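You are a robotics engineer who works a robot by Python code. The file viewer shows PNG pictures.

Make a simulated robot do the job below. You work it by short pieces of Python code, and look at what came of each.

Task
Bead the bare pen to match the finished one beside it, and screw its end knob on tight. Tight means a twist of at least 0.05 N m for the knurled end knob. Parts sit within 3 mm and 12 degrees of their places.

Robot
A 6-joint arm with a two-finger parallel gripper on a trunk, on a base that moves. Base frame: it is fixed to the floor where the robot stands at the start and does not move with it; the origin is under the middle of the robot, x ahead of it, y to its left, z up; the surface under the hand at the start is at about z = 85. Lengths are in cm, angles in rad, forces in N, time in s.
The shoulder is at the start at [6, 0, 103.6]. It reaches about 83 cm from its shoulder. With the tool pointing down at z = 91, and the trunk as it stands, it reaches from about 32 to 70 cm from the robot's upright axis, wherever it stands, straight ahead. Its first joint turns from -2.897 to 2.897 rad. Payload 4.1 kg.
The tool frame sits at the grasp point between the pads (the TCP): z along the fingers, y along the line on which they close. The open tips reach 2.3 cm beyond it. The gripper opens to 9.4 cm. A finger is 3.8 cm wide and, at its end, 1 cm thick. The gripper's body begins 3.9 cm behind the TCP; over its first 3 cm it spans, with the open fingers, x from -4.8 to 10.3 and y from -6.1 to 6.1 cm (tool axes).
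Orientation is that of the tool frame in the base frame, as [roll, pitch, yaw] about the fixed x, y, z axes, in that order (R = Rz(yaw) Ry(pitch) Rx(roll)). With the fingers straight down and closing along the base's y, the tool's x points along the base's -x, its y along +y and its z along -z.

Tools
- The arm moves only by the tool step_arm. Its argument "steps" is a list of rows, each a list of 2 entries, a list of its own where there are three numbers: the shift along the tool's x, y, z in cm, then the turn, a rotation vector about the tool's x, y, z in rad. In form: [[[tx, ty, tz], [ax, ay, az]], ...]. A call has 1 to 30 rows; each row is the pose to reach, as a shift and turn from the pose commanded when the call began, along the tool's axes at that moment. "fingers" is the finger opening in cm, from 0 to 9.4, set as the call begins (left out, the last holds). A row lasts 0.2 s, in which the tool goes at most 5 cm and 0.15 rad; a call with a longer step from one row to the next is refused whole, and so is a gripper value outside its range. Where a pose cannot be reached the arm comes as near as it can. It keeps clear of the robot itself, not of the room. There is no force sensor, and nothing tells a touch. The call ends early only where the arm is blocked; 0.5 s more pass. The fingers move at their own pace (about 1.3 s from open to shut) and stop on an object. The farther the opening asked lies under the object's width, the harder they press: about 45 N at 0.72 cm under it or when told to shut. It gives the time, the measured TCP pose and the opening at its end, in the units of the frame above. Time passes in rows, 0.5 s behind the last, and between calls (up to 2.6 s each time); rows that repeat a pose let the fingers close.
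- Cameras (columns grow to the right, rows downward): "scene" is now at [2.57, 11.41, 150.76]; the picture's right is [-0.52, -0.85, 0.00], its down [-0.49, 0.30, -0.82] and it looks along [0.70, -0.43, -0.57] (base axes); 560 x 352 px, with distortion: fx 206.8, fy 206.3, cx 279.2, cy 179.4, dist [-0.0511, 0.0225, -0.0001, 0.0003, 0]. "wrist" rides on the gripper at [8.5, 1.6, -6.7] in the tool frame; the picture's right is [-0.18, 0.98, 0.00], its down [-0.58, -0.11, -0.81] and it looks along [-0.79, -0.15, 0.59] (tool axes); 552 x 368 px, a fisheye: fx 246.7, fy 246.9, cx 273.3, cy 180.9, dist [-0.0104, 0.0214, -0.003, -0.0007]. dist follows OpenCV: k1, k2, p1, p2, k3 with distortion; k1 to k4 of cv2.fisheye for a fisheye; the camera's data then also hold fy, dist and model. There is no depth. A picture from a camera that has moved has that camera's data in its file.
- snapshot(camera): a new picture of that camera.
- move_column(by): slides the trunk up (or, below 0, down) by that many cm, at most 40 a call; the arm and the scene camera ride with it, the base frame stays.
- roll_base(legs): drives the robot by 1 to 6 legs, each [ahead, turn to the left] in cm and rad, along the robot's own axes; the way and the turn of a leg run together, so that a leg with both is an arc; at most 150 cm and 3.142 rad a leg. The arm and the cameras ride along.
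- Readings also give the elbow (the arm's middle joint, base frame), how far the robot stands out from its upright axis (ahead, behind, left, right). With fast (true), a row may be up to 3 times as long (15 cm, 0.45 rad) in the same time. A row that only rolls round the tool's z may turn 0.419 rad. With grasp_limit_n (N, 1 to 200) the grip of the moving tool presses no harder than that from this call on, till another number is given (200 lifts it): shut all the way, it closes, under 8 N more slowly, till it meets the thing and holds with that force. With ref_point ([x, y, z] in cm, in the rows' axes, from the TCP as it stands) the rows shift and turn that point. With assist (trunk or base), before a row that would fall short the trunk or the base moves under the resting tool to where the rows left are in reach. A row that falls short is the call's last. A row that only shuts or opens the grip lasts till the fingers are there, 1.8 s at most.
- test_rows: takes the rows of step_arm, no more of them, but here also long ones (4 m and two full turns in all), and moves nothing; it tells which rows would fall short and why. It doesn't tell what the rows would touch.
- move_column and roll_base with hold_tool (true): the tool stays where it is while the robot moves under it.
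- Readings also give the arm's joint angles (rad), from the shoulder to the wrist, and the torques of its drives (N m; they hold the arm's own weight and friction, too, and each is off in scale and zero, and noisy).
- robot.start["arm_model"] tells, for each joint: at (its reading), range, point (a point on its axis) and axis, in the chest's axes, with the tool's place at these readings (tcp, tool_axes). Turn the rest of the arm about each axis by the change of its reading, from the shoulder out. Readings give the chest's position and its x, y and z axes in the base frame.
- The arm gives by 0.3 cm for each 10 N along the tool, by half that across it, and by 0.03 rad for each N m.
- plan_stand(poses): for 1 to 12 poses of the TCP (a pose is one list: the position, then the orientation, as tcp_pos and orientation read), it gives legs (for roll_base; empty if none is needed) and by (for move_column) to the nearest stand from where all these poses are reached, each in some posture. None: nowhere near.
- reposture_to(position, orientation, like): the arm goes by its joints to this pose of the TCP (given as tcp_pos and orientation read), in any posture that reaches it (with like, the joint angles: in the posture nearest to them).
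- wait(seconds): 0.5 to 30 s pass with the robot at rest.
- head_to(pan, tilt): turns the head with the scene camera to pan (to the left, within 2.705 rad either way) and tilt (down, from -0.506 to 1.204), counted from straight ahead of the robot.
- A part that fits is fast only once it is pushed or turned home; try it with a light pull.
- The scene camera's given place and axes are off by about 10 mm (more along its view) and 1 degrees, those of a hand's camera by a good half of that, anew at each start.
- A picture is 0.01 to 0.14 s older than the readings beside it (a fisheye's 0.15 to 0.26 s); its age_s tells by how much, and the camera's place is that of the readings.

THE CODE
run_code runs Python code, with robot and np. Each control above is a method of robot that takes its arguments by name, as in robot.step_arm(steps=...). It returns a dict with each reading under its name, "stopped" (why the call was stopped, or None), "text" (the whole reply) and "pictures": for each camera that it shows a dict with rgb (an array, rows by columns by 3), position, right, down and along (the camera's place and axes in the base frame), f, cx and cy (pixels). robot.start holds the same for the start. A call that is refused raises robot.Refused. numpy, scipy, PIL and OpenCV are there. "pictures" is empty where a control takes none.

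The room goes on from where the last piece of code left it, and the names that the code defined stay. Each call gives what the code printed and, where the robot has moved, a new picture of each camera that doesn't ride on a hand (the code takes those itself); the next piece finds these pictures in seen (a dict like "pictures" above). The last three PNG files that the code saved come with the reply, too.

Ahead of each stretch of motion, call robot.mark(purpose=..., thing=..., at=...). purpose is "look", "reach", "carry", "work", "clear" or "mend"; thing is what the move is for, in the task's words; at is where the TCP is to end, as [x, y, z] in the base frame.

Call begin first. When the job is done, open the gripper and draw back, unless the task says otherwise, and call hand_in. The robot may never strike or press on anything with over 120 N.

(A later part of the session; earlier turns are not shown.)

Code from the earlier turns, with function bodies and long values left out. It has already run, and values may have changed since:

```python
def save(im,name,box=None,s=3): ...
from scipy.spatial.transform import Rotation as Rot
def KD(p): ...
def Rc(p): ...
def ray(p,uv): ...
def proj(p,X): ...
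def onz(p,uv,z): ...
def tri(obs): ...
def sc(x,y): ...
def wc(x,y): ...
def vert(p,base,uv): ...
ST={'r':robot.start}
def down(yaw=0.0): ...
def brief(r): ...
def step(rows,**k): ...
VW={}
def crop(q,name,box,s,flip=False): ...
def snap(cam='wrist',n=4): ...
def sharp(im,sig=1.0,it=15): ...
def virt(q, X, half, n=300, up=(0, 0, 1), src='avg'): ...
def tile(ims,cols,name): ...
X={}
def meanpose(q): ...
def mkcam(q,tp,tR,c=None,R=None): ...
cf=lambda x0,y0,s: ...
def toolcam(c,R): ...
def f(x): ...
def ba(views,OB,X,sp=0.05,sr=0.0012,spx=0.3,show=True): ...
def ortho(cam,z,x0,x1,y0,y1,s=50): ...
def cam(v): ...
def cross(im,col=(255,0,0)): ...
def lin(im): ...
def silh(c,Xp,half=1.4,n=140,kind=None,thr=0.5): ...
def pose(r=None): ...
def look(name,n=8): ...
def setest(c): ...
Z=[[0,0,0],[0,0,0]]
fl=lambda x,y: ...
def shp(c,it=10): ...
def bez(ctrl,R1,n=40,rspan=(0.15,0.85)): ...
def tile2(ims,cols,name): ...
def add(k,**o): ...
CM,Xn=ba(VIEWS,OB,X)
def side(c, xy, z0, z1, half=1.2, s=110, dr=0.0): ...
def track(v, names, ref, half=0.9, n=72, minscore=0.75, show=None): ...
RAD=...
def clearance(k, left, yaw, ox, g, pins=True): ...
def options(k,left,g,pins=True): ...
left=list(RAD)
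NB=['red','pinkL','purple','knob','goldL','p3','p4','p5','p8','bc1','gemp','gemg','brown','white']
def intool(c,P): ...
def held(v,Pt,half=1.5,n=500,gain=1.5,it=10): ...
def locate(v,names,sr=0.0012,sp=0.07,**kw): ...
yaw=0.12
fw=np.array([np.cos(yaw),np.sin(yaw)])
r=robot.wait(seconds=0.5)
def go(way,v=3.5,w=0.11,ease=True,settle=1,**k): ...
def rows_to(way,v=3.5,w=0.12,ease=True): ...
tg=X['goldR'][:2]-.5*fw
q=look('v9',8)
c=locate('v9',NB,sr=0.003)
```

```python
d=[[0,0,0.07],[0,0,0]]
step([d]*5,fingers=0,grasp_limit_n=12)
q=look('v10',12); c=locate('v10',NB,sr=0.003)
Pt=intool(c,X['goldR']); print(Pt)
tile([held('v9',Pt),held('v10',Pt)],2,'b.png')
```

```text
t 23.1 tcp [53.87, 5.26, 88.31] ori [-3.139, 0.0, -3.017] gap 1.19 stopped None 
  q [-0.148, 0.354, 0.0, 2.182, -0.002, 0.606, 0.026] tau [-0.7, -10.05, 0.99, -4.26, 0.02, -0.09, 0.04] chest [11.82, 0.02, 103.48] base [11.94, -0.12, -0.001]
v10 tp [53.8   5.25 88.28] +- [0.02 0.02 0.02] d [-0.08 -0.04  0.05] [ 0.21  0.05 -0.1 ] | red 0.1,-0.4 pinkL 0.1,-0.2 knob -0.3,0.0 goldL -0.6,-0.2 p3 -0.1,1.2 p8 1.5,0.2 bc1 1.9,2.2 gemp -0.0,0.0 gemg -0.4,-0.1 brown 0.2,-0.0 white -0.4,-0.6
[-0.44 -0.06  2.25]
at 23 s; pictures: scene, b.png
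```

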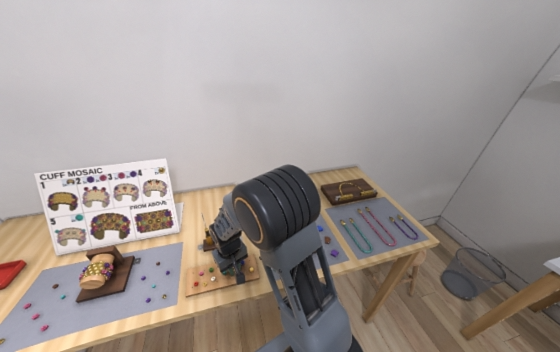

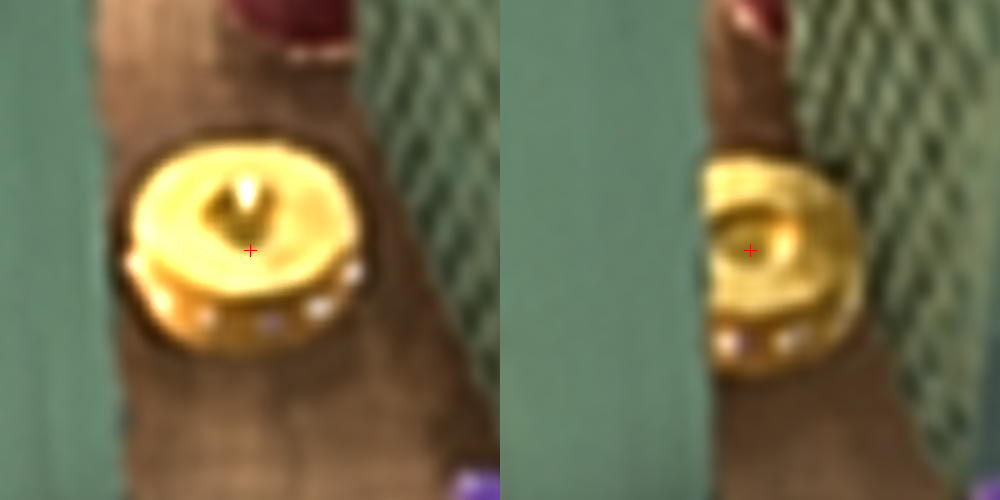

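```python
setest(CM['v10']); p0,R0=pose()
ROD=X['tip'].copy()
Pt=np.array([-0.3,0,2.25])
def over(Pt,R,z): 
    o=R.apply(Pt); return np.array([ROD[0]-o[0],ROD[1]-o[1],z])
T=over(Pt,down(yaw),106.0); print(T)
way=bez([[p0[0],p0[1],100],[57,7,110],T+[-2,-.4,2.5],T],down(yaw))
print(np.array([w[0] for w in way])[3::4])
robot.mark(purpose='carry',thing='gold spacer',at=T.tolist())
rows=rows_to(way,3.2); print(len(rows)); step(rows+[rows[-1]]*2)
HOLD=['gemp','gemg','matc','screwR','screwL','hfl','bRn','bRf','bLn','bLf','matL','brown','collar','fknob']
q=look('v11',16); c=locate('v11',HOLD,sr=0.002)
save(q['rgb'],'a.png',None,2.4)
print(intool(c,ROD))
tile([held('v11',Pt,gain=1.2),cross(virt(shp(c),ROD,1.5,500)[0])],2,'b.png')
```

```text
est [53.8   5.25 88.28] [ 314.1    -0.   -301.71]
[ 68.08   9.04 106.  ]
[[ 54.01   5.35  92.83]
 [ 54.63   5.61  96.96]
 [ 55.69   6.   100.52]
 [ 57.16   6.47 103.4 ]
 [ 58.96   6.99 105.52]
 [ 61.     7.52 106.87]
 [ 63.13   8.02 107.49]
 [ 65.17   8.46 107.46]
 [ 66.91   8.81 106.9 ]
 [ 68.08   9.04 106.  ]]
14
t 26.4 tcp [68.18, 9.29, 105.83] ori [-3.137, -0.003, -3.017] gap 1.19 stopped None 
  q [-0.183, 0.485, 0.0, 1.37, -0.003, 1.288, 0.059] tau [-0.65, -16.31, 0.95, -7.19, 0.06, -0.02, 0.04] chest [11.85, 0.03, 103.48] base [11.94, -0.12, -0.001]
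v11 tp [ 68.1    9.23 105.81] +- [0.03 0.03 0.03] d [-0.07 -0.07 -0.07] [ 0.19 -0.12 -0.14] | gemg 0.1,0.0 matc -0.3,-0.2 screwR 0.1,0.1 screwL -0.4,0.1 hfl -0.4,-0.1 bRf 0.3,-0.0 bLn -0.2,0.2 bLf 0.1,-0.0 matL 0.0,-0.0 brown 0.5,-0.0 collar 0.1,0.0 fknob -0.1,-0.2
[-0.26 -0.18  3.72]
at 26 s; pictures: scene, a.png, b.png
```

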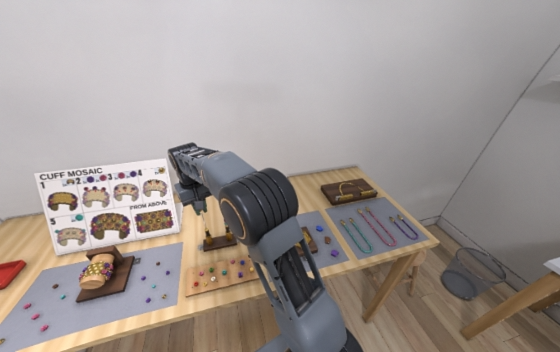

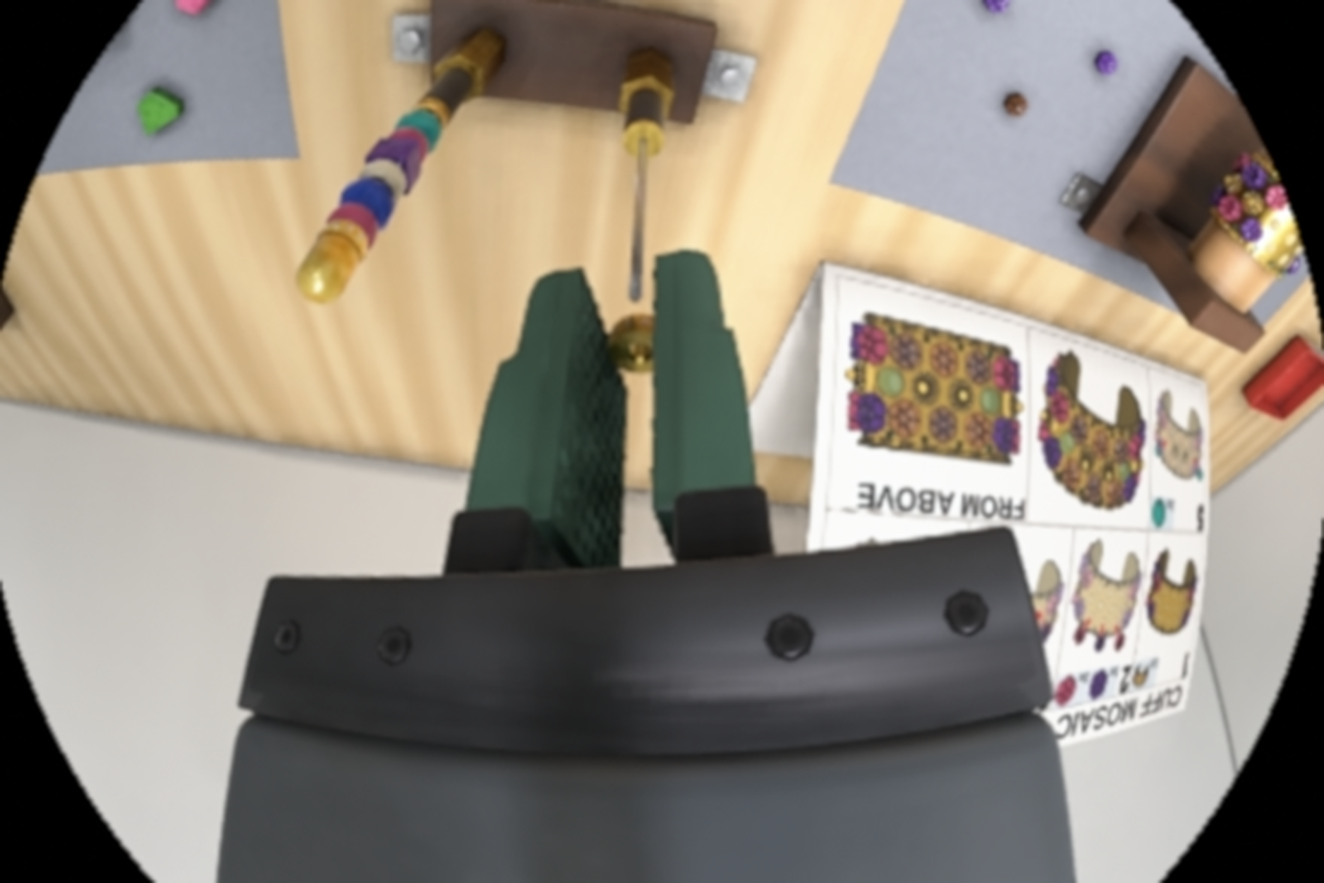

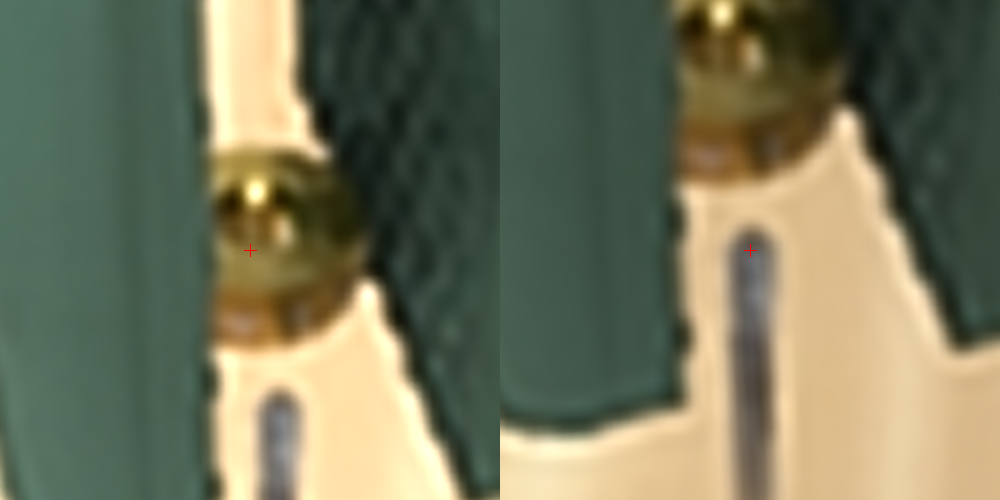

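```python
Pt=np.array([-0.32,-0.02,2.25])
def nudge(dxyz,n=3,settle=2,**k):
    d=np.array(dxyz,float); rows=[]
    for i in range(1,n+1):
        u=i/n; rows.append([[d[0]*min(1,2*u),d[1]*min(1,2*u),d[2]*np.sin(u*np.pi/2)],[0,0,0]])
    return step(rows+[rows[-1]]*settle,**k)
e=intool(CM['v11'],ROD)-Pt; print(e)
robot.mark(purpose='carry',thing='gold spacer',at=[68.1,9.05,105.1])
nudge([e[0],e[1]-0.03,0.7])
q=look('v12',16); c=locate('v12',HOLD,sr=0.002)
print(intool(c,ROD)-Pt)
tile([held('v12',Pt,gain=1.2),cross(virt(shp(c),ROD,1.5,500)[0])],2,'b.png')
```

```text
[ 0.06 -0.16  1.47]
t 27.5 tcp [68.15, 8.95, 105.19] ori [-3.137, -0.003, -3.017] gap 1.19 stopped None 
  q [-0.178, 0.487, 0.0, 1.388, -0.003, 1.269, 0.056] tau [-0.7, -15.54, 0.97, -7.39, 0.04, 0.1, 0.06] chest [11.85, 0.03, 103.48] base [11.94, -0.12, -0.001]
v12 tp [ 68.1    8.98 105.14] +- [0.03 0.03 0.03] d [-0.08  0.05 -0.01] [ 0.24 -0.18 -0.1 ] | gemg 0.0,0.1 matc -0.4,-0.1 screwR 0.1,0.1 screwL -0.0,-0.1 hfl -0.6,0.2 bRf 0.2,-0.2 bLn 0.0,0.4 bLf -0.1,0.3 matL 0.0,-0.1 brown 0.6,-0.1 collar 0.3,-0.0 fknob -0.2,-0.3
[0.03 0.09 0.8 ]
at 28 s; pictures: scene, b.png
```

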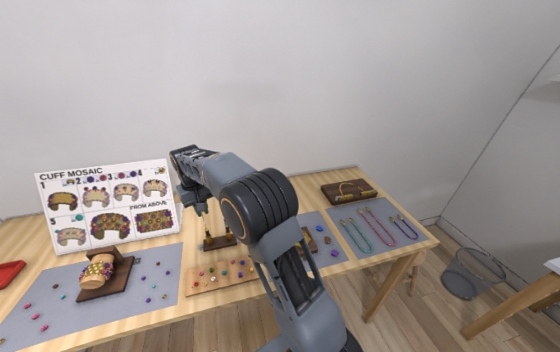

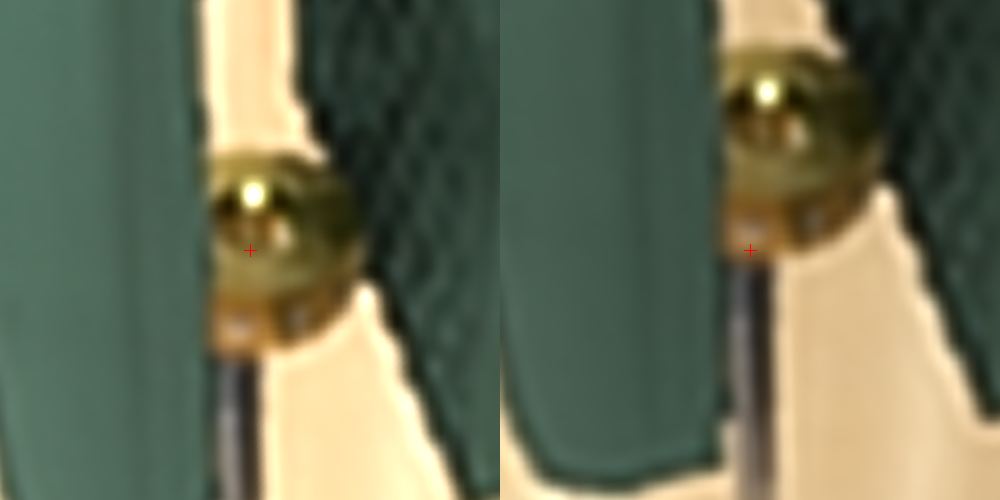

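```python
robot.mark(purpose='work',thing='gold spacer onto the rod',at=[68.07,9.04,104.0])
step([[[0.03,0.06,0.15],[0,0,0]],[[0.03,0.06,0.4],[0,0,0]],[[0.03,0.06,0.65],[0,0,0]],[[0.03,0.06,0.9],[0,0,0]]]+[[[0.03,0.06,1.15],[0,0,0]]]*3)
q=look('v13',16); c=locate('v13',HOLD,sr=0.002)
print(intool(c,ROD)-Pt)
tile([held('v13',Pt,gain=1.4),cross(virt(shp(c),ROD,1.5,500)[0]*1.4)],2,'b.png')
```

```text
t 29.0 tcp [67.92, 9.09, 103.91] ori [-3.137, -0.003, -3.017] gap 1.19 stopped None 
  q [-0.18, 0.494, 0.0, 1.412, -0.003, 1.237, 0.058] tau [-0.71, -16.1, 0.93, -7.26, 0.06, 0.07, 0.04] chest [11.85, 0.03, 103.48] base [11.94, -0.12, -0.001]
v13 tp [ 68.02   9.06 103.93] +- [0.03 0.03 0.03] d [ 0.05 -0.    0.01] [ 0.23 -0.23 -0.28] | gemg 0.2,0.0 matc -0.3,0.0 screwR 0.2,0.2 screwL -0.2,-0.0 hfl -0.6,0.0 bRn -0.1,-0.5 bRf 0.1,-0.1 bLn 0.1,0.1 bLf -0.0,0.1 matL -0.1,0.0 brown 0.8,0.1 collar 0.1,0.4 fknob -0.0,-0.4
[-0.03 -0.   -0.4 ]
at 29 s; pictures: scene, b.png
```

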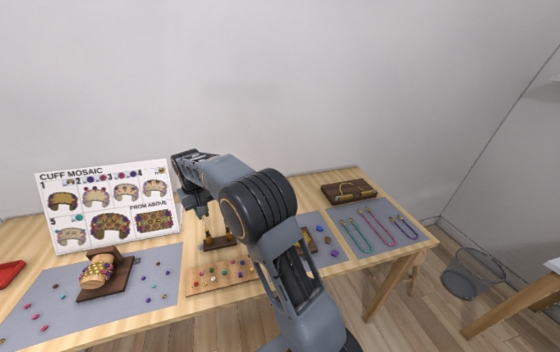

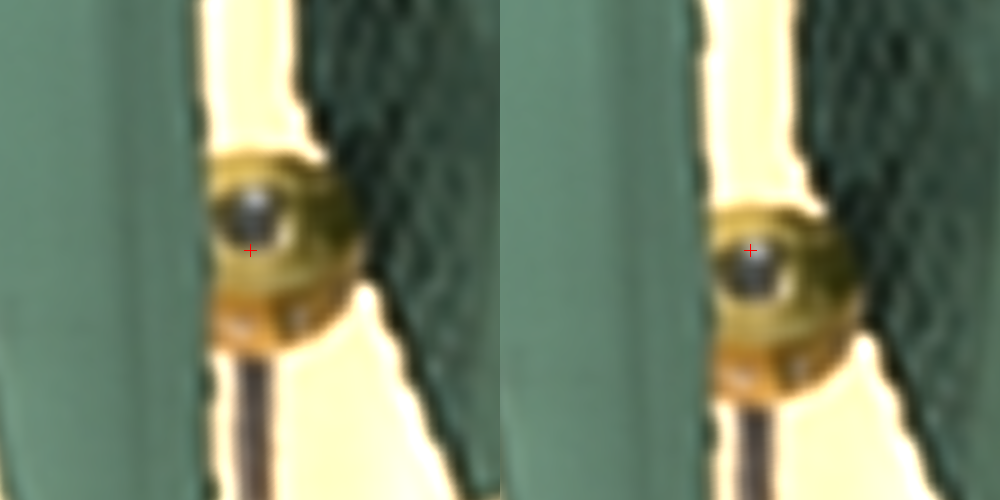

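```python
setest(CM['v13']); p0,R0=pose()
robot.mark(purpose='work',thing='gold spacer down the rod',at=[p0[0],p0[1],100.0])
go([([p0[0]+.03,p0[1],100.0],R0)],v=1.3,settle=2)
q=look('v14',30); c=locate('v14',HOLD,sr=0.002)
print(intool(c,ROD)-Pt)
save(q['rgb'],'a.png',None,2.4)
cs=shp(c,20)
tile([virt(cs,[66.6,2.0,94.4],1.5,600)[0],virt(cs,[66.6,2.0,101.2],1.5,600)[0],virt(cs,X['collar'],1.5,600)[0],virt(cs,[66.6,2.0,98],5.5,600)[0]],2,'b.png')
```

```text
est [ 68.02   9.06 103.93] [-313.96    0.06 -301.93]
t 30.5 tcp [68.08, 9.08, 100.04] ori [-3.137, -0.003, -3.017] gap 1.19 stopped None 
  q [-0.18, 0.531, 0.0, 1.473, -0.003, 1.14, 0.058] tau [-0.54, -16.65, 0.95, -7.09, 0.04, 0.08, 0.04] chest [11.85, 0.03, 103.48] base [11.94, -0.12, -0.001]
v14 tp [68.08  9.07 99.96] +- [0.03 0.03 0.04] d [-0.    0.01 -0.08] [ 0.14 -0.12 -0.25] | gemg 0.1,-0.2 matc -0.4,0.5 screwR 0.5,0.1 screwL -0.1,-0.3 hfl -0.6,0.1 bRn -0.2,-0.2 bRf -0.1,-0.2 bLn -0.0,0.0 bLf 0.0,0.6 matL -0.0,0.2 brown 1.2,0.1 fknob 0.6,-2.8
[ 0.03 -0.02 -4.37]
at 31 s; pictures: scene, a.png, b.png
```

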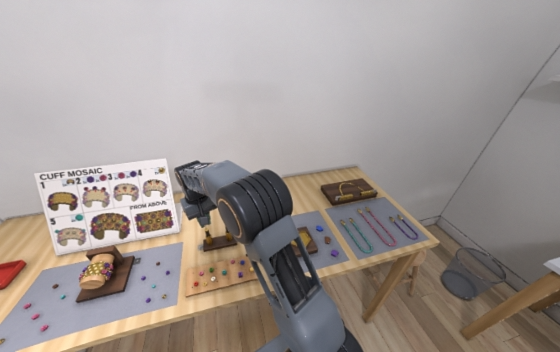

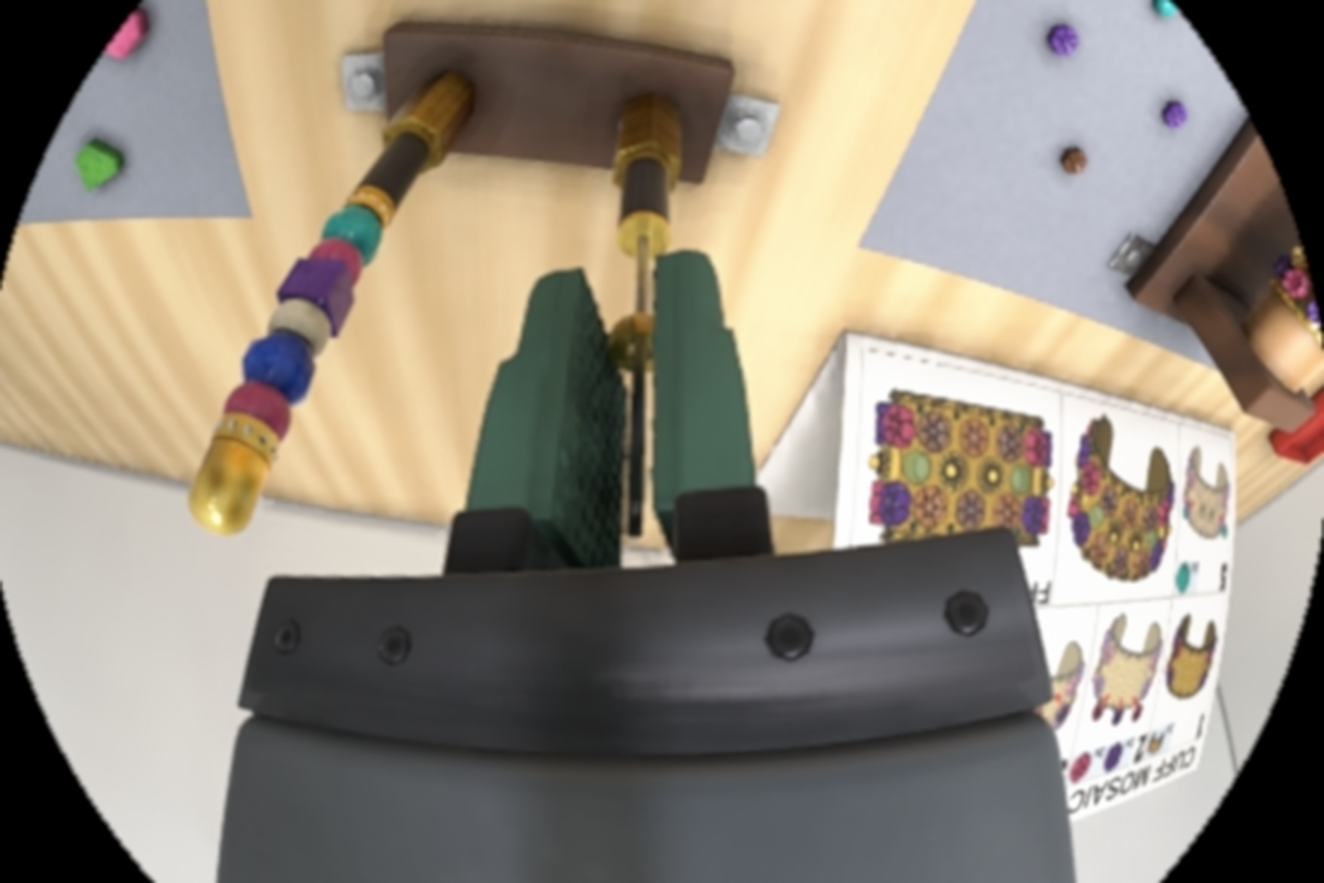

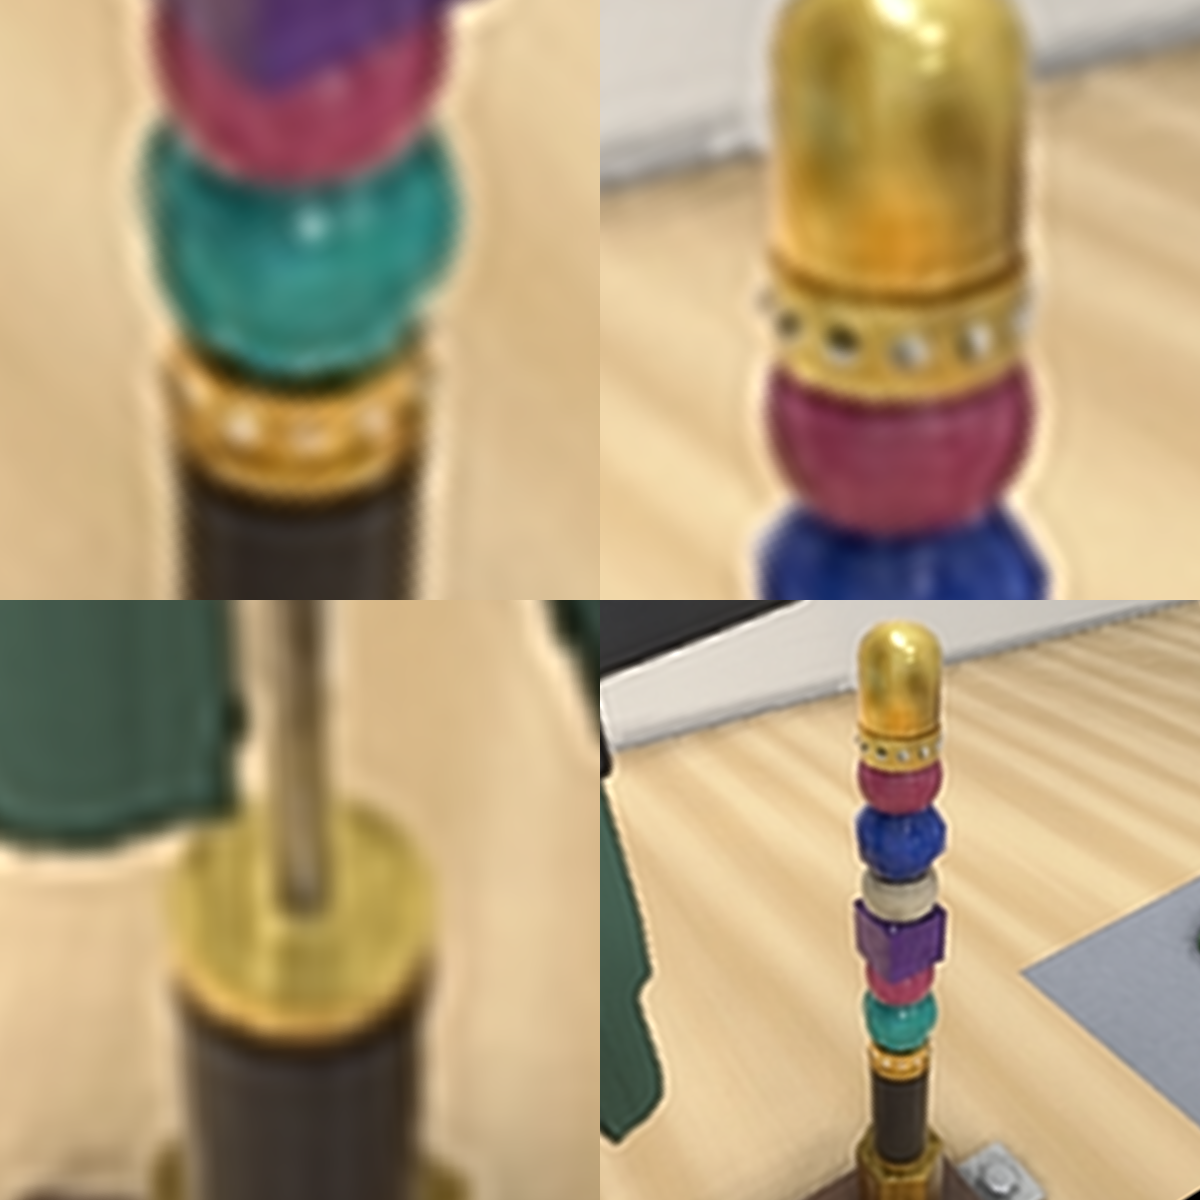

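```python
robot.mark(purpose='clear',thing='gold spacer',at=[68.08,9.07,100.0])
step([Z],fingers=2.4)
q=look('v15',10); c=locate('v15',HOLD[:-2],sr=0.002)
tile([virt(shp(c),[68.4,9.05,96.5],4,700)[0]],1,'b.png')
left.remove('goldR')
for v in ['v6','v8c','v10']:
    u,vis,d=silh(CM[v],X['teal']); print(v,onz(CM[v],u,86.55),d)
```

```text
t 31.3 tcp [68.08, 9.08, 100.04] ori [-3.138, -0.003, -3.026] gap 2.38 stopped None 
  q [-0.18, 0.531, 0.0, 1.473, -0.003, 1.14, 0.068] tau [-0.62, -16.05, 0.97, -7.15, 0.03, 0.07, 0.0] chest [11.85, 0.03, 103.48] base [11.94, -0.12, -0.001]
v15 tp [ 68.09   9.07 100.01] +- [0.03 0.04 0.04] d [-0.01 -0.01 -0.02] [ 0.27 -0.05 -0.25] | gemg 0.1,-0.4 matc -0.3,0.4 screwR 0.7,0.0 screwL -0.1,-0.1 hfl -0.6,0.1 bRn -0.1,-0.3 bRf 0.3,-0.2 bLn -0.2,-0.1 bLf -0.1,0.5 matL -0.2,0.0 brown 0.8,0.0
v6 [54.12  8.47 86.55] 1.5040917601946489
v8c [54.23  8.2  86.55] 1.7425331177008994
v10 [54.13  8.43 86.55] 1.5103429969207383
at 31 s; pictures: scene, b.png
```

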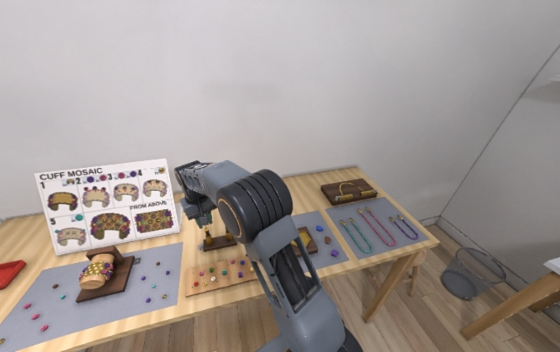

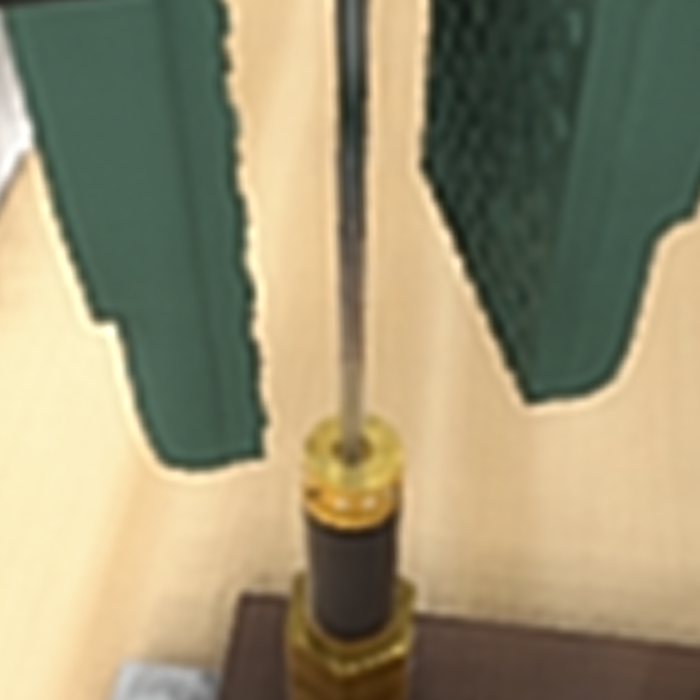

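```python
X['teal'][:2]=[54.11,8.45]
def back_to(k,tg,yw,zh,fingers=None,thing=None):
    p0,R0=pose(); f0=R0.apply([-1,0,0]); f0[2]=0
    zt=max(p0[2],100.0)
    way=bez([np.r_[(p0-7*f0)[:2],zt+1.5],[tg[0]+1,tg[1],zt+3],[tg[0],tg[1],97],[tg[0],tg[1],zh]],down(yw),rspan=(0.2,0.85))
    W=np.array([w[0] for w in way]); bad=[w for w in W if w[0]>60 and w[2]<99.9]; assert not bad,bad
    robot.mark(purpose='reach',thing=thing or k,at=[float(tg[0]),float(tg[1]),88.3])
    kw={} if fingers is None else {'fingers':fingers}
    return go(way,v=3.2,settle=2,**kw)
setest(CM['v15'])
back_to('teal',X['teal'][:2],0,90.4,thing='teal round bead')
def board_names(skip=()): return [k for k in NB+['green','blue'] if (k not in RAD or k in left) and k not in skip]
q=look('v16',10); c=locate('v16',board_names(['teal']),sr=0.002)
print(intool(c,X['teal']))
save(q['rgb'],'a.png',None,2.4)
tile([cross(virt(shp(c),X['teal'],1.5,500)[0]*1.3)],1,'b.png')
```

```text
est [ 68.09   9.07 100.01] [-314.14   -0.08 -302.84]
t 33.8 tcp [54.04, 8.25, 90.51] ori [-3.139, -0.001, -3.133] gap 2.38 stopped None 
  q [-0.227, 0.319, 0.0, 2.14, -0.005, 0.684, 0.223] tau [-0.59, -12.2, 0.9, -5.5, 0.06, 0.16, 0.01] chest [11.85, 0.03, 103.48] base [11.94, -0.12, -0.001]
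v16 tp [54.2   8.32 90.45] +- [0.01 0.01 0.01] d [ 0.07  0.1  -0.04] [ 0.14 -0.12 -0.01] | red -0.1,0.1 pinkL -0.0,-0.2 purple 0.9,-0.5 knob 0.1,0.6 goldL -0.1,-0.7 p3 0.1,0.1 p4 0.1,0.6 p5 -0.3,0.2 p8 -0.2,-0.1 bc1 0.5,0.3 gemp 0.1,0.2 gemg 0.2,0.1 brown -0.3,0.0 white -0.2,-0.5 blue -0.1,-0.1
[0.09 0.13 3.9 ]
at 34 s; pictures: scene, a.png, b.png
```

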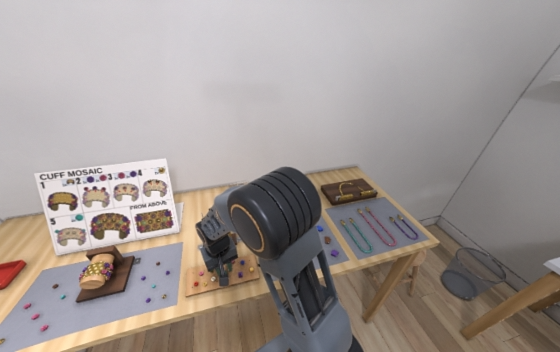

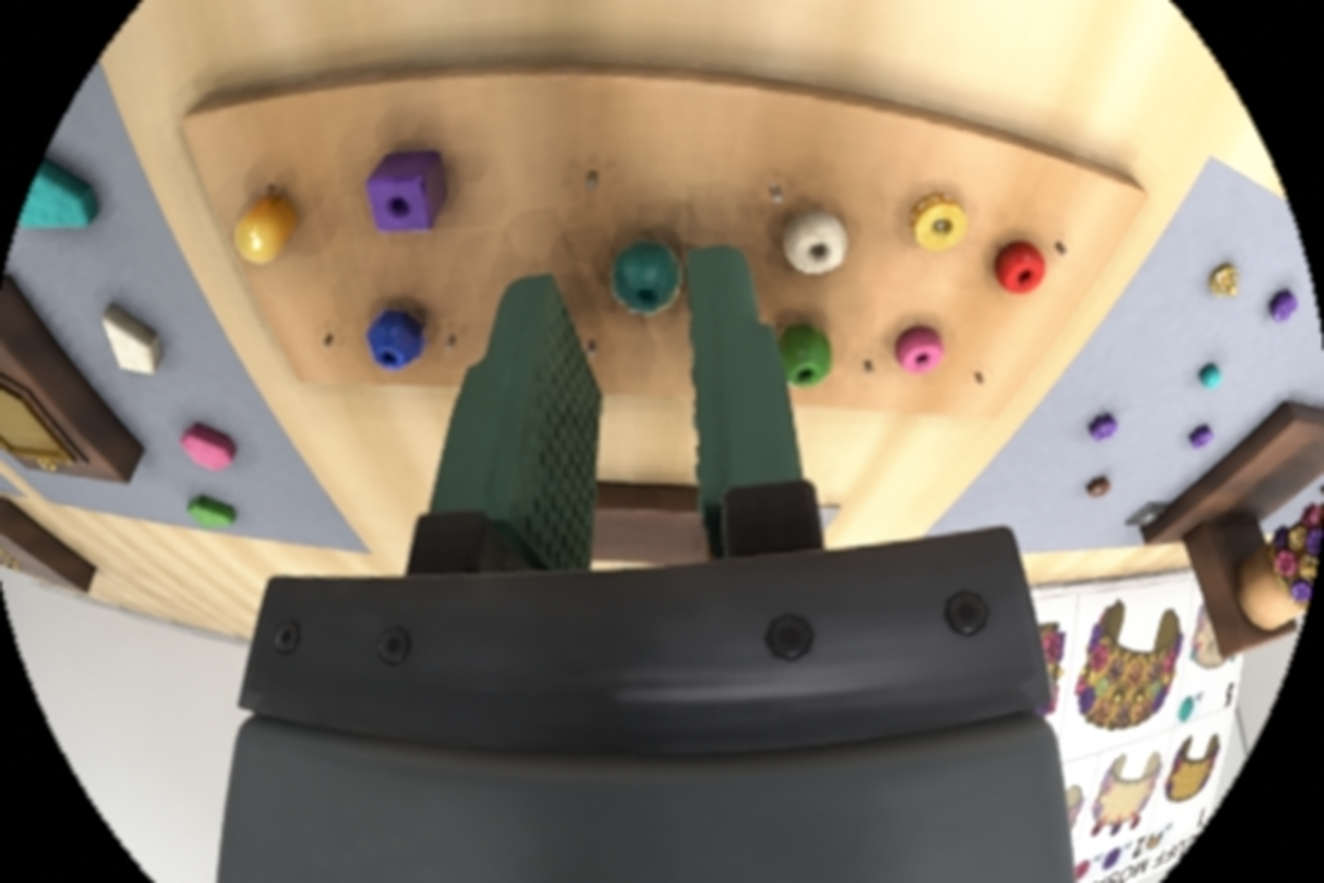

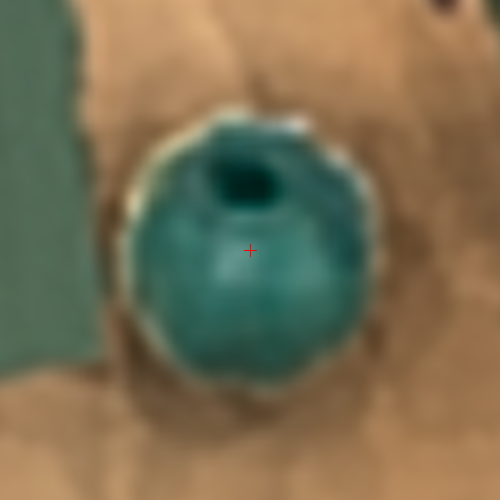

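```python
def pick(k,vh,tg,yw,z,vname,force=12):
    setest(CM[vh]); 
    go([([tg[0],tg[1],z+0.9],down(yw)),([tg[0],tg[1],z],down(yw))],v=1.0,settle=0)
    step([Z],fingers=0,grasp_limit_n=force)
    look(vname,12); c=locate(vname,board_names([k]),sr=0.002); Pt=intool(c,X[k]); print('in tool',Pt); return Pt
Pt=pick('teal','v16',X['teal'][:2],0,88.36,'v17')
tile([held('v17',[Pt[0],0,Pt[2]],gain=1.8)],1,'b.png')
```

```text
est [54.2   8.32 90.45] [-314.06    0.05 -313.24]
t 34.9 tcp [53.93, 8.2, 88.51] ori [-3.138, -0.001, 3.14] gap 2.38 stopped None 
  q [-0.229, 0.368, 0.0, 2.154, -0.005, 0.621, 0.234] tau [-0.74, -12.23, 1.0, -5.04, 0.05, 0.09, 0.05] chest [11.85, 0.03, 103.48] base [11.94, -0.12, -0.001]
t 36.3 tcp [53.92, 8.22, 88.5] ori [-3.138, -0.001, 3.14] gap 1.55 stopped None 
  q [-0.229, 0.368, 0.0, 2.154, -0.007, 0.621, 0.234] tau [-0.78, -12.0, 0.89, -5.0, 0.06, 0.08, 0.05] chest [11.85, 0.03, 103.48] base [11.94, -0.12, -0.001]
v17 tp [54.02  8.36 88.35] +- [0.01 0.01 0.01] d [ 0.08  0.13 -0.1 ] [ 0.03  0.08 -0.05] | red -0.0,-0.2 pinkL 0.0,-0.1 purple -0.1,1.0 knob 0.0,-0.1 goldL -0.6,0.3 p3 -0.1,0.0 p4 0.4,-0.2 p5 -0.1,0.1 p8 0.1,0.2 bc1 0.1,-0.4 gemp -0.2,-0.3 gemg -0.3,-0.1 brown 0.0,0.1 white 0.4,0.3 green -1.3,-3.8 blue 0.3,-0.1
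in tool [-0.09  0.09  1.8 ]
at 36 s; pictures: scene, b.png
```

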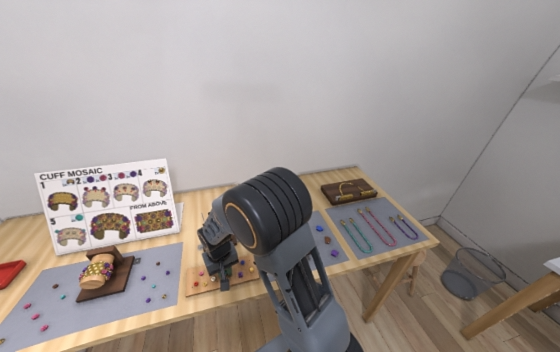

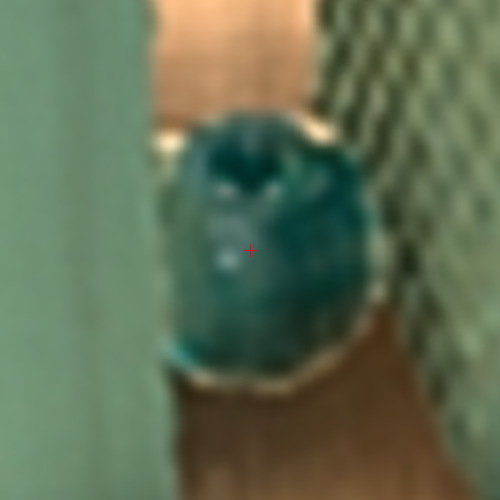

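```python
TOP=102.22
def carry(vg,Pt,hh,yw,vname,thing,gap=0.8):
    setest(CM[vg]); p0,R0=pose()
    T=over(Pt,down(yw),TOP+gap+Pt[2]+hh)
    way=bez([[p0[0],p0[1],100],[max(p0[0],56),(p0[1]+T[1])/2,110],T+[-2,(p0[1]-T[1])*.1,2.8],T],down(yw),rspan=(0.15,0.8))
    W=np.array([w[0] for w in way]); assert not [w for w in W if w[0]>60 and w[2]<104.5]
    robot.mark(purpose='carry',thing=thing,at=T.tolist())
    go(way,v=3.2,settle=2)
    return check(vname,Pt)
def check(vname,Pt,gain=1.3):
    look(vname,16); c=locate(vname,HOLD[:-2],sr=0.002); e=intool(c,ROD)-Pt; print('rod - bead',e)
    tile([held(vname,Pt,gain=gain),cross(virt(shp(c),ROD,1.5,500)[0]*gain)],2,'b.png'); return e
Pt=np.array([-0.09,0,1.8])
e=carry('v17',Pt,.75,0,'v18','teal round bead')
```

```text
est [54.02  8.36 88.35] [-313.92   -0.13  314.11]
t 39.6 tcp [68.28, 9.06, 105.5] ori [-3.138, -0.001, 3.14] gap 1.55 stopped None 
  q [-0.18, 0.49, 0.0, 1.37, -0.003, 1.283, 0.182] tau [-0.78, -16.41, 0.92, -7.17, 0.03, 0.01, 0.07] chest [11.85, 0.03, 103.48] base [11.94, -0.12, -0.001]
v18 tp [ 68.28   9.1  105.54] +- [0.04 0.04 0.03] d [-0.02 -0.02  0.02] [ 0.26 -0.02  0.02] | gemp 0.1,0.1 gemg 0.0,-0.2 matc -0.4,-0.2 screwR 0.1,0.2 screwL -0.1,-0.1 hfl -0.1,-0.0 bRn -0.2,0.2 bRf 0.3,-0.0 bLn -0.3,-0.2 bLf 0.3,-0.1 matL 0.1,0.3 brown 0.4,0.0
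rod - bead [-0.01 -0.02  1.66]
at 40 s; pictures: scene, b.png
```

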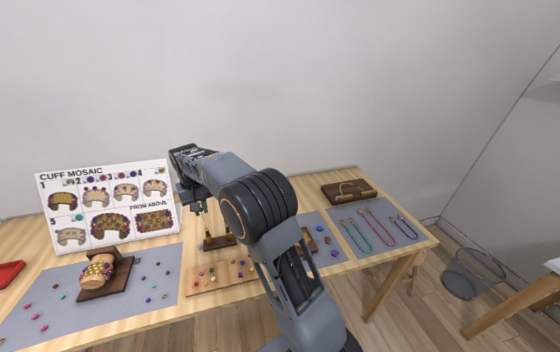

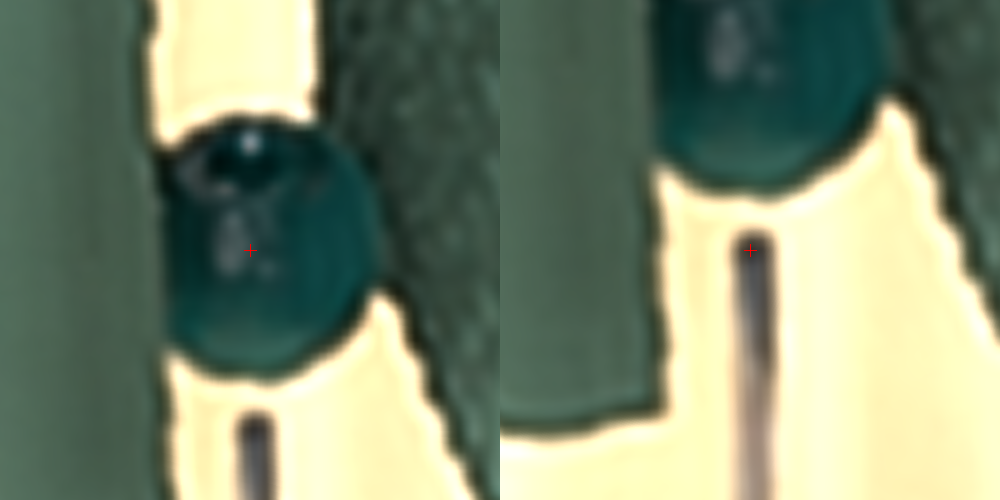

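```python
def enter(e,Pt,depth,vname,thing,n=5):
    p0,R0=pose(); robot.mark(purpose='work',thing=thing+' onto the rod',at=(p0+R0.apply([e[0],e[1],depth])).tolist())
    rows=[[[e[0]*min(1,(i+1)/1.5),e[1]*min(1,(i+1)/1.5),depth*(i+1)/n],[0,0,0]] for i in range(n)]
    step(rows+[rows[-1]]*2); return check(vname,Pt)
e=enter([-0.01,-0.03],Pt,1.6,'v19','teal round bead')
```

```text
t 41.2 tcp [68.17, 9.06, 103.95] ori [-3.138, -0.001, 3.14] gap 1.55 stopped None 
  q [-0.18, 0.501, 0.0, 1.401, -0.003, 1.243, 0.182] tau [-0.83, -16.06, 0.99, -7.08, 0.03, 0.0, 0.07] chest [11.85, 0.03, 103.48] base [11.94, -0.12, -0.001]
v19 tp [ 68.2    9.05 103.97] +- [0.04 0.04 0.03] d [0.01 0.02 0.  ] [ 0.26 -0.06  0.06] | gemp 0.1,0.0 gemg 0.0,-0.1 matc -0.3,0.0 screwR 0.2,0.3 screwL -0.4,0.1 hfl -0.0,-0.1 bRn -0.1,0.2 bRf 0.4,-0.1 bLn -0.3,-0.3 bLf 0.2,-0.1 matL 0.0,0.2 brown 0.4,0.1
rod - bead [-0.09  0.03  0.08]
at 41 s; pictures: scene, b.png
```

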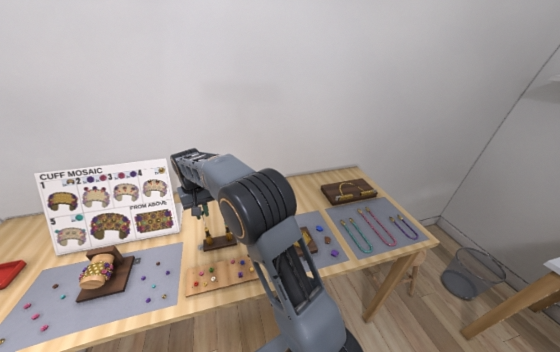

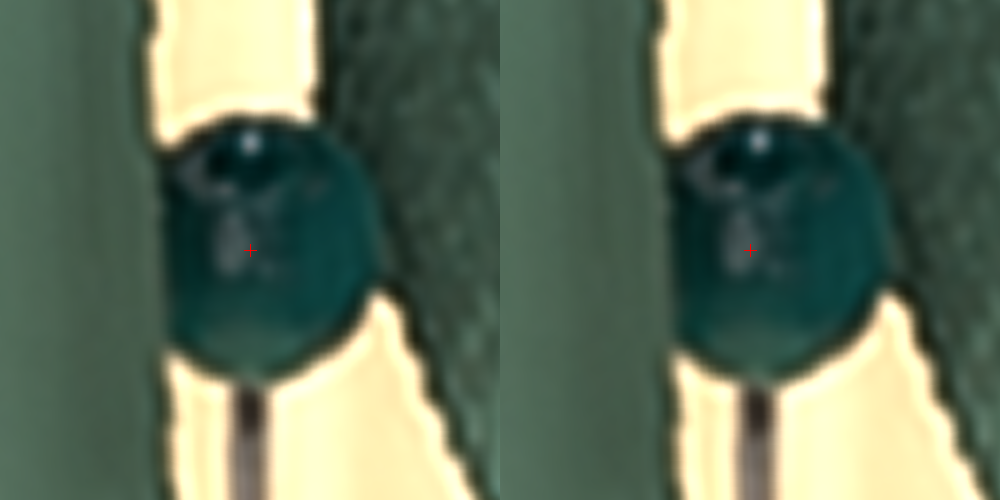

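```python
def slide(e,vh,z,opening,vname,thing):
    setest(CM[vh]); p0,R0=pose(); t=p0+R0.apply([e[0]*.7,e[1]*.7,0]); t[2]=z
    robot.mark(purpose='work',thing=thing+' down the rod',at=t.tolist())
    go([(t,R0)],v=1.5,settle=0)
    robot.mark(purpose='clear',thing=thing,at=t.tolist())
    step([Z],fingers=opening)
    look(vname,10); c=locate(vname,HOLD[:-2],sr=0.002)
    tile([virt(shp(c),[68.4,9.05,97.5],4,600)[0]*1.1,virt(shp(c),[66.6,2.0,97.5],4,600)[0]*1.1],2,'b.png')
slide(e,'v19',100.0,2.2,'v20','teal round bead')
left.remove('teal')
def options(k,left,g,pins=True,top=6):
    res=[]
    for yaw in range(-90,91,5):
        for ox in np.arange(-1.2,1.21,.15):
            cl,n=clearance(k,left,np.radians(yaw),ox,g,pins); res.append((min(cl,.45)-abs(yaw)*.0015-abs(ox)*.1,cl,yaw,ox,n))
    res.sort(reverse=True)
    for r in res[:top]: print(k,'clear %.2f yaw %d ox %.2f %s'%r[1:])
options('pinkR',left,2.1); options('pinkL',left,2.1)
l2=[k for k in left if k!='pinkR']
options('white',l2,2.2); options('blue',[k for k in l2 if k not in('white','purple')],2.3)
l3=[k for k in l2 if k not in('white','purple','blue')]
options('pinkL',l3,2.1); options('goldL',[k for k in l3 if k!='pinkL'],2.0)
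```

```text
est [ 68.2    9.05 103.97] [-314.14    0.01 -314.15]
t 42.4 tcp [68.13, 9.01, 100.12] ori [-3.136, -0.001, 3.14] gap 1.55 stopped None 
  q [-0.18, 0.538, 0.0, 1.468, -0.003, 1.14, 0.182] tau [-0.55, -16.3, 0.96, -7.56, 0.02, 0.16, 0.02] chest [11.86, 0.03, 103.48] base [11.94, -0.12, -0.001]
t 43.2 tcp [68.14, 9.01, 100.12] ori [-3.136, -0.001, 3.14] gap 2.2 stopped None 
  q [-0.18, 0.538, 0.0, 1.466, -0.005, 1.14, 0.182] tau [-0.65, -16.15, 0.91, -7.15, 0.05, 0.08, 0.03] chest [11.85, 0.03, 103.48] base [11.94, -0.12, -0.001]
v20 tp [68.22  9.05 99.89] +- [0.04 0.04 0.04] d [ 0.03  0.   -0.2 ] [ 0.41 -0.13  0.05] | gemp 0.3,0.0 gemg 0.1,-0.4 matc -0.3,0.4 screwR 0.8,0.2 screwL -0.4,-0.3 hfl -0.2,0.1 bRn 0.0,-0.0 bRf 0.4,0.1 bLn -0.5,-0.3 bLf 0.1,-0.3 matL -0.1,0.4 brown 0.4,0.2
pinkR clear 0.45 yaw -80 ox 1.05 p6
pinkR clear 0.45 yaw -80 ox 1.20 p6
pinkR clear 0.42 yaw -85 ox 0.90 p6
pinkR clear 0.42 yaw -85 ox 1.05 p6
pinkR clear 0.42 yaw -85 ox 1.20 p6
pinkR clear 0.35 yaw -80 ox 0.90 p7
pinkL clear 0.37 yaw -60 ox 0.45 red
pinkL clear 0.31 yaw -55 ox 0.60 red
pinkL clear 0.29 yaw -65 ox 0.30 p4
pinkL clear 0.26 yaw -65 ox 0.15 green
pinkL clear 0.23 yaw -60 ox 0.30 green
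pinkL clear 0.25 yaw -65 ox 0.45 red
white clear 0.31 yaw 40 ox 1.20 p2
white clear 0.12 yaw 15 ox -0.00 p2
white clear 0.12 yaw 15 ox 0.15 p2
white clear 0.12 yaw 15 ox -0.15 p2
white clear 0.12 yaw 15 ox 0.30 p2
white clear 0.23 yaw 40 ox 1.05 goldL
blue clear 0.46 yaw 50 ox -0.45 p8
blue clear 0.44 yaw 55 ox -0.30 p8
blue clear 0.50 yaw 55 ox -0.45 p7
blue clear 0.46 yaw 45 ox -0.60 p8
blue clear 0.61 yaw 50 ox -0.60 p8
blue clear 0.50 yaw 45 ox -0.75 p7
pinkL clear 0.37 yaw -60 ox 0.45 red
pinkL clear 0.31 yaw -55 ox 0.60 red
pinkL clear 0.29 yaw -65 ox 0.30 p4
pinkL clear 0.26 yaw -65 ox 0.15 green
pinkL clear 0.23 yaw -60 ox 0.30 green
pinkL clear 0.25 yaw -65 ox 0.45 red
goldL clear 0.51 yaw 40 ox 0.60 red
goldL clear 0.45 yaw 30 ox 0.75 red
goldL clear 0.52 yaw 60 ox 0.30 red
goldL clear 0.49 yaw 50 ox 0.45 red
goldL clear 0.58 yaw 45 ox 0.60 red
goldL clear 0.49 yaw 35 ox 0.75 p2
at 43 s; pictures: scene, b.png
```

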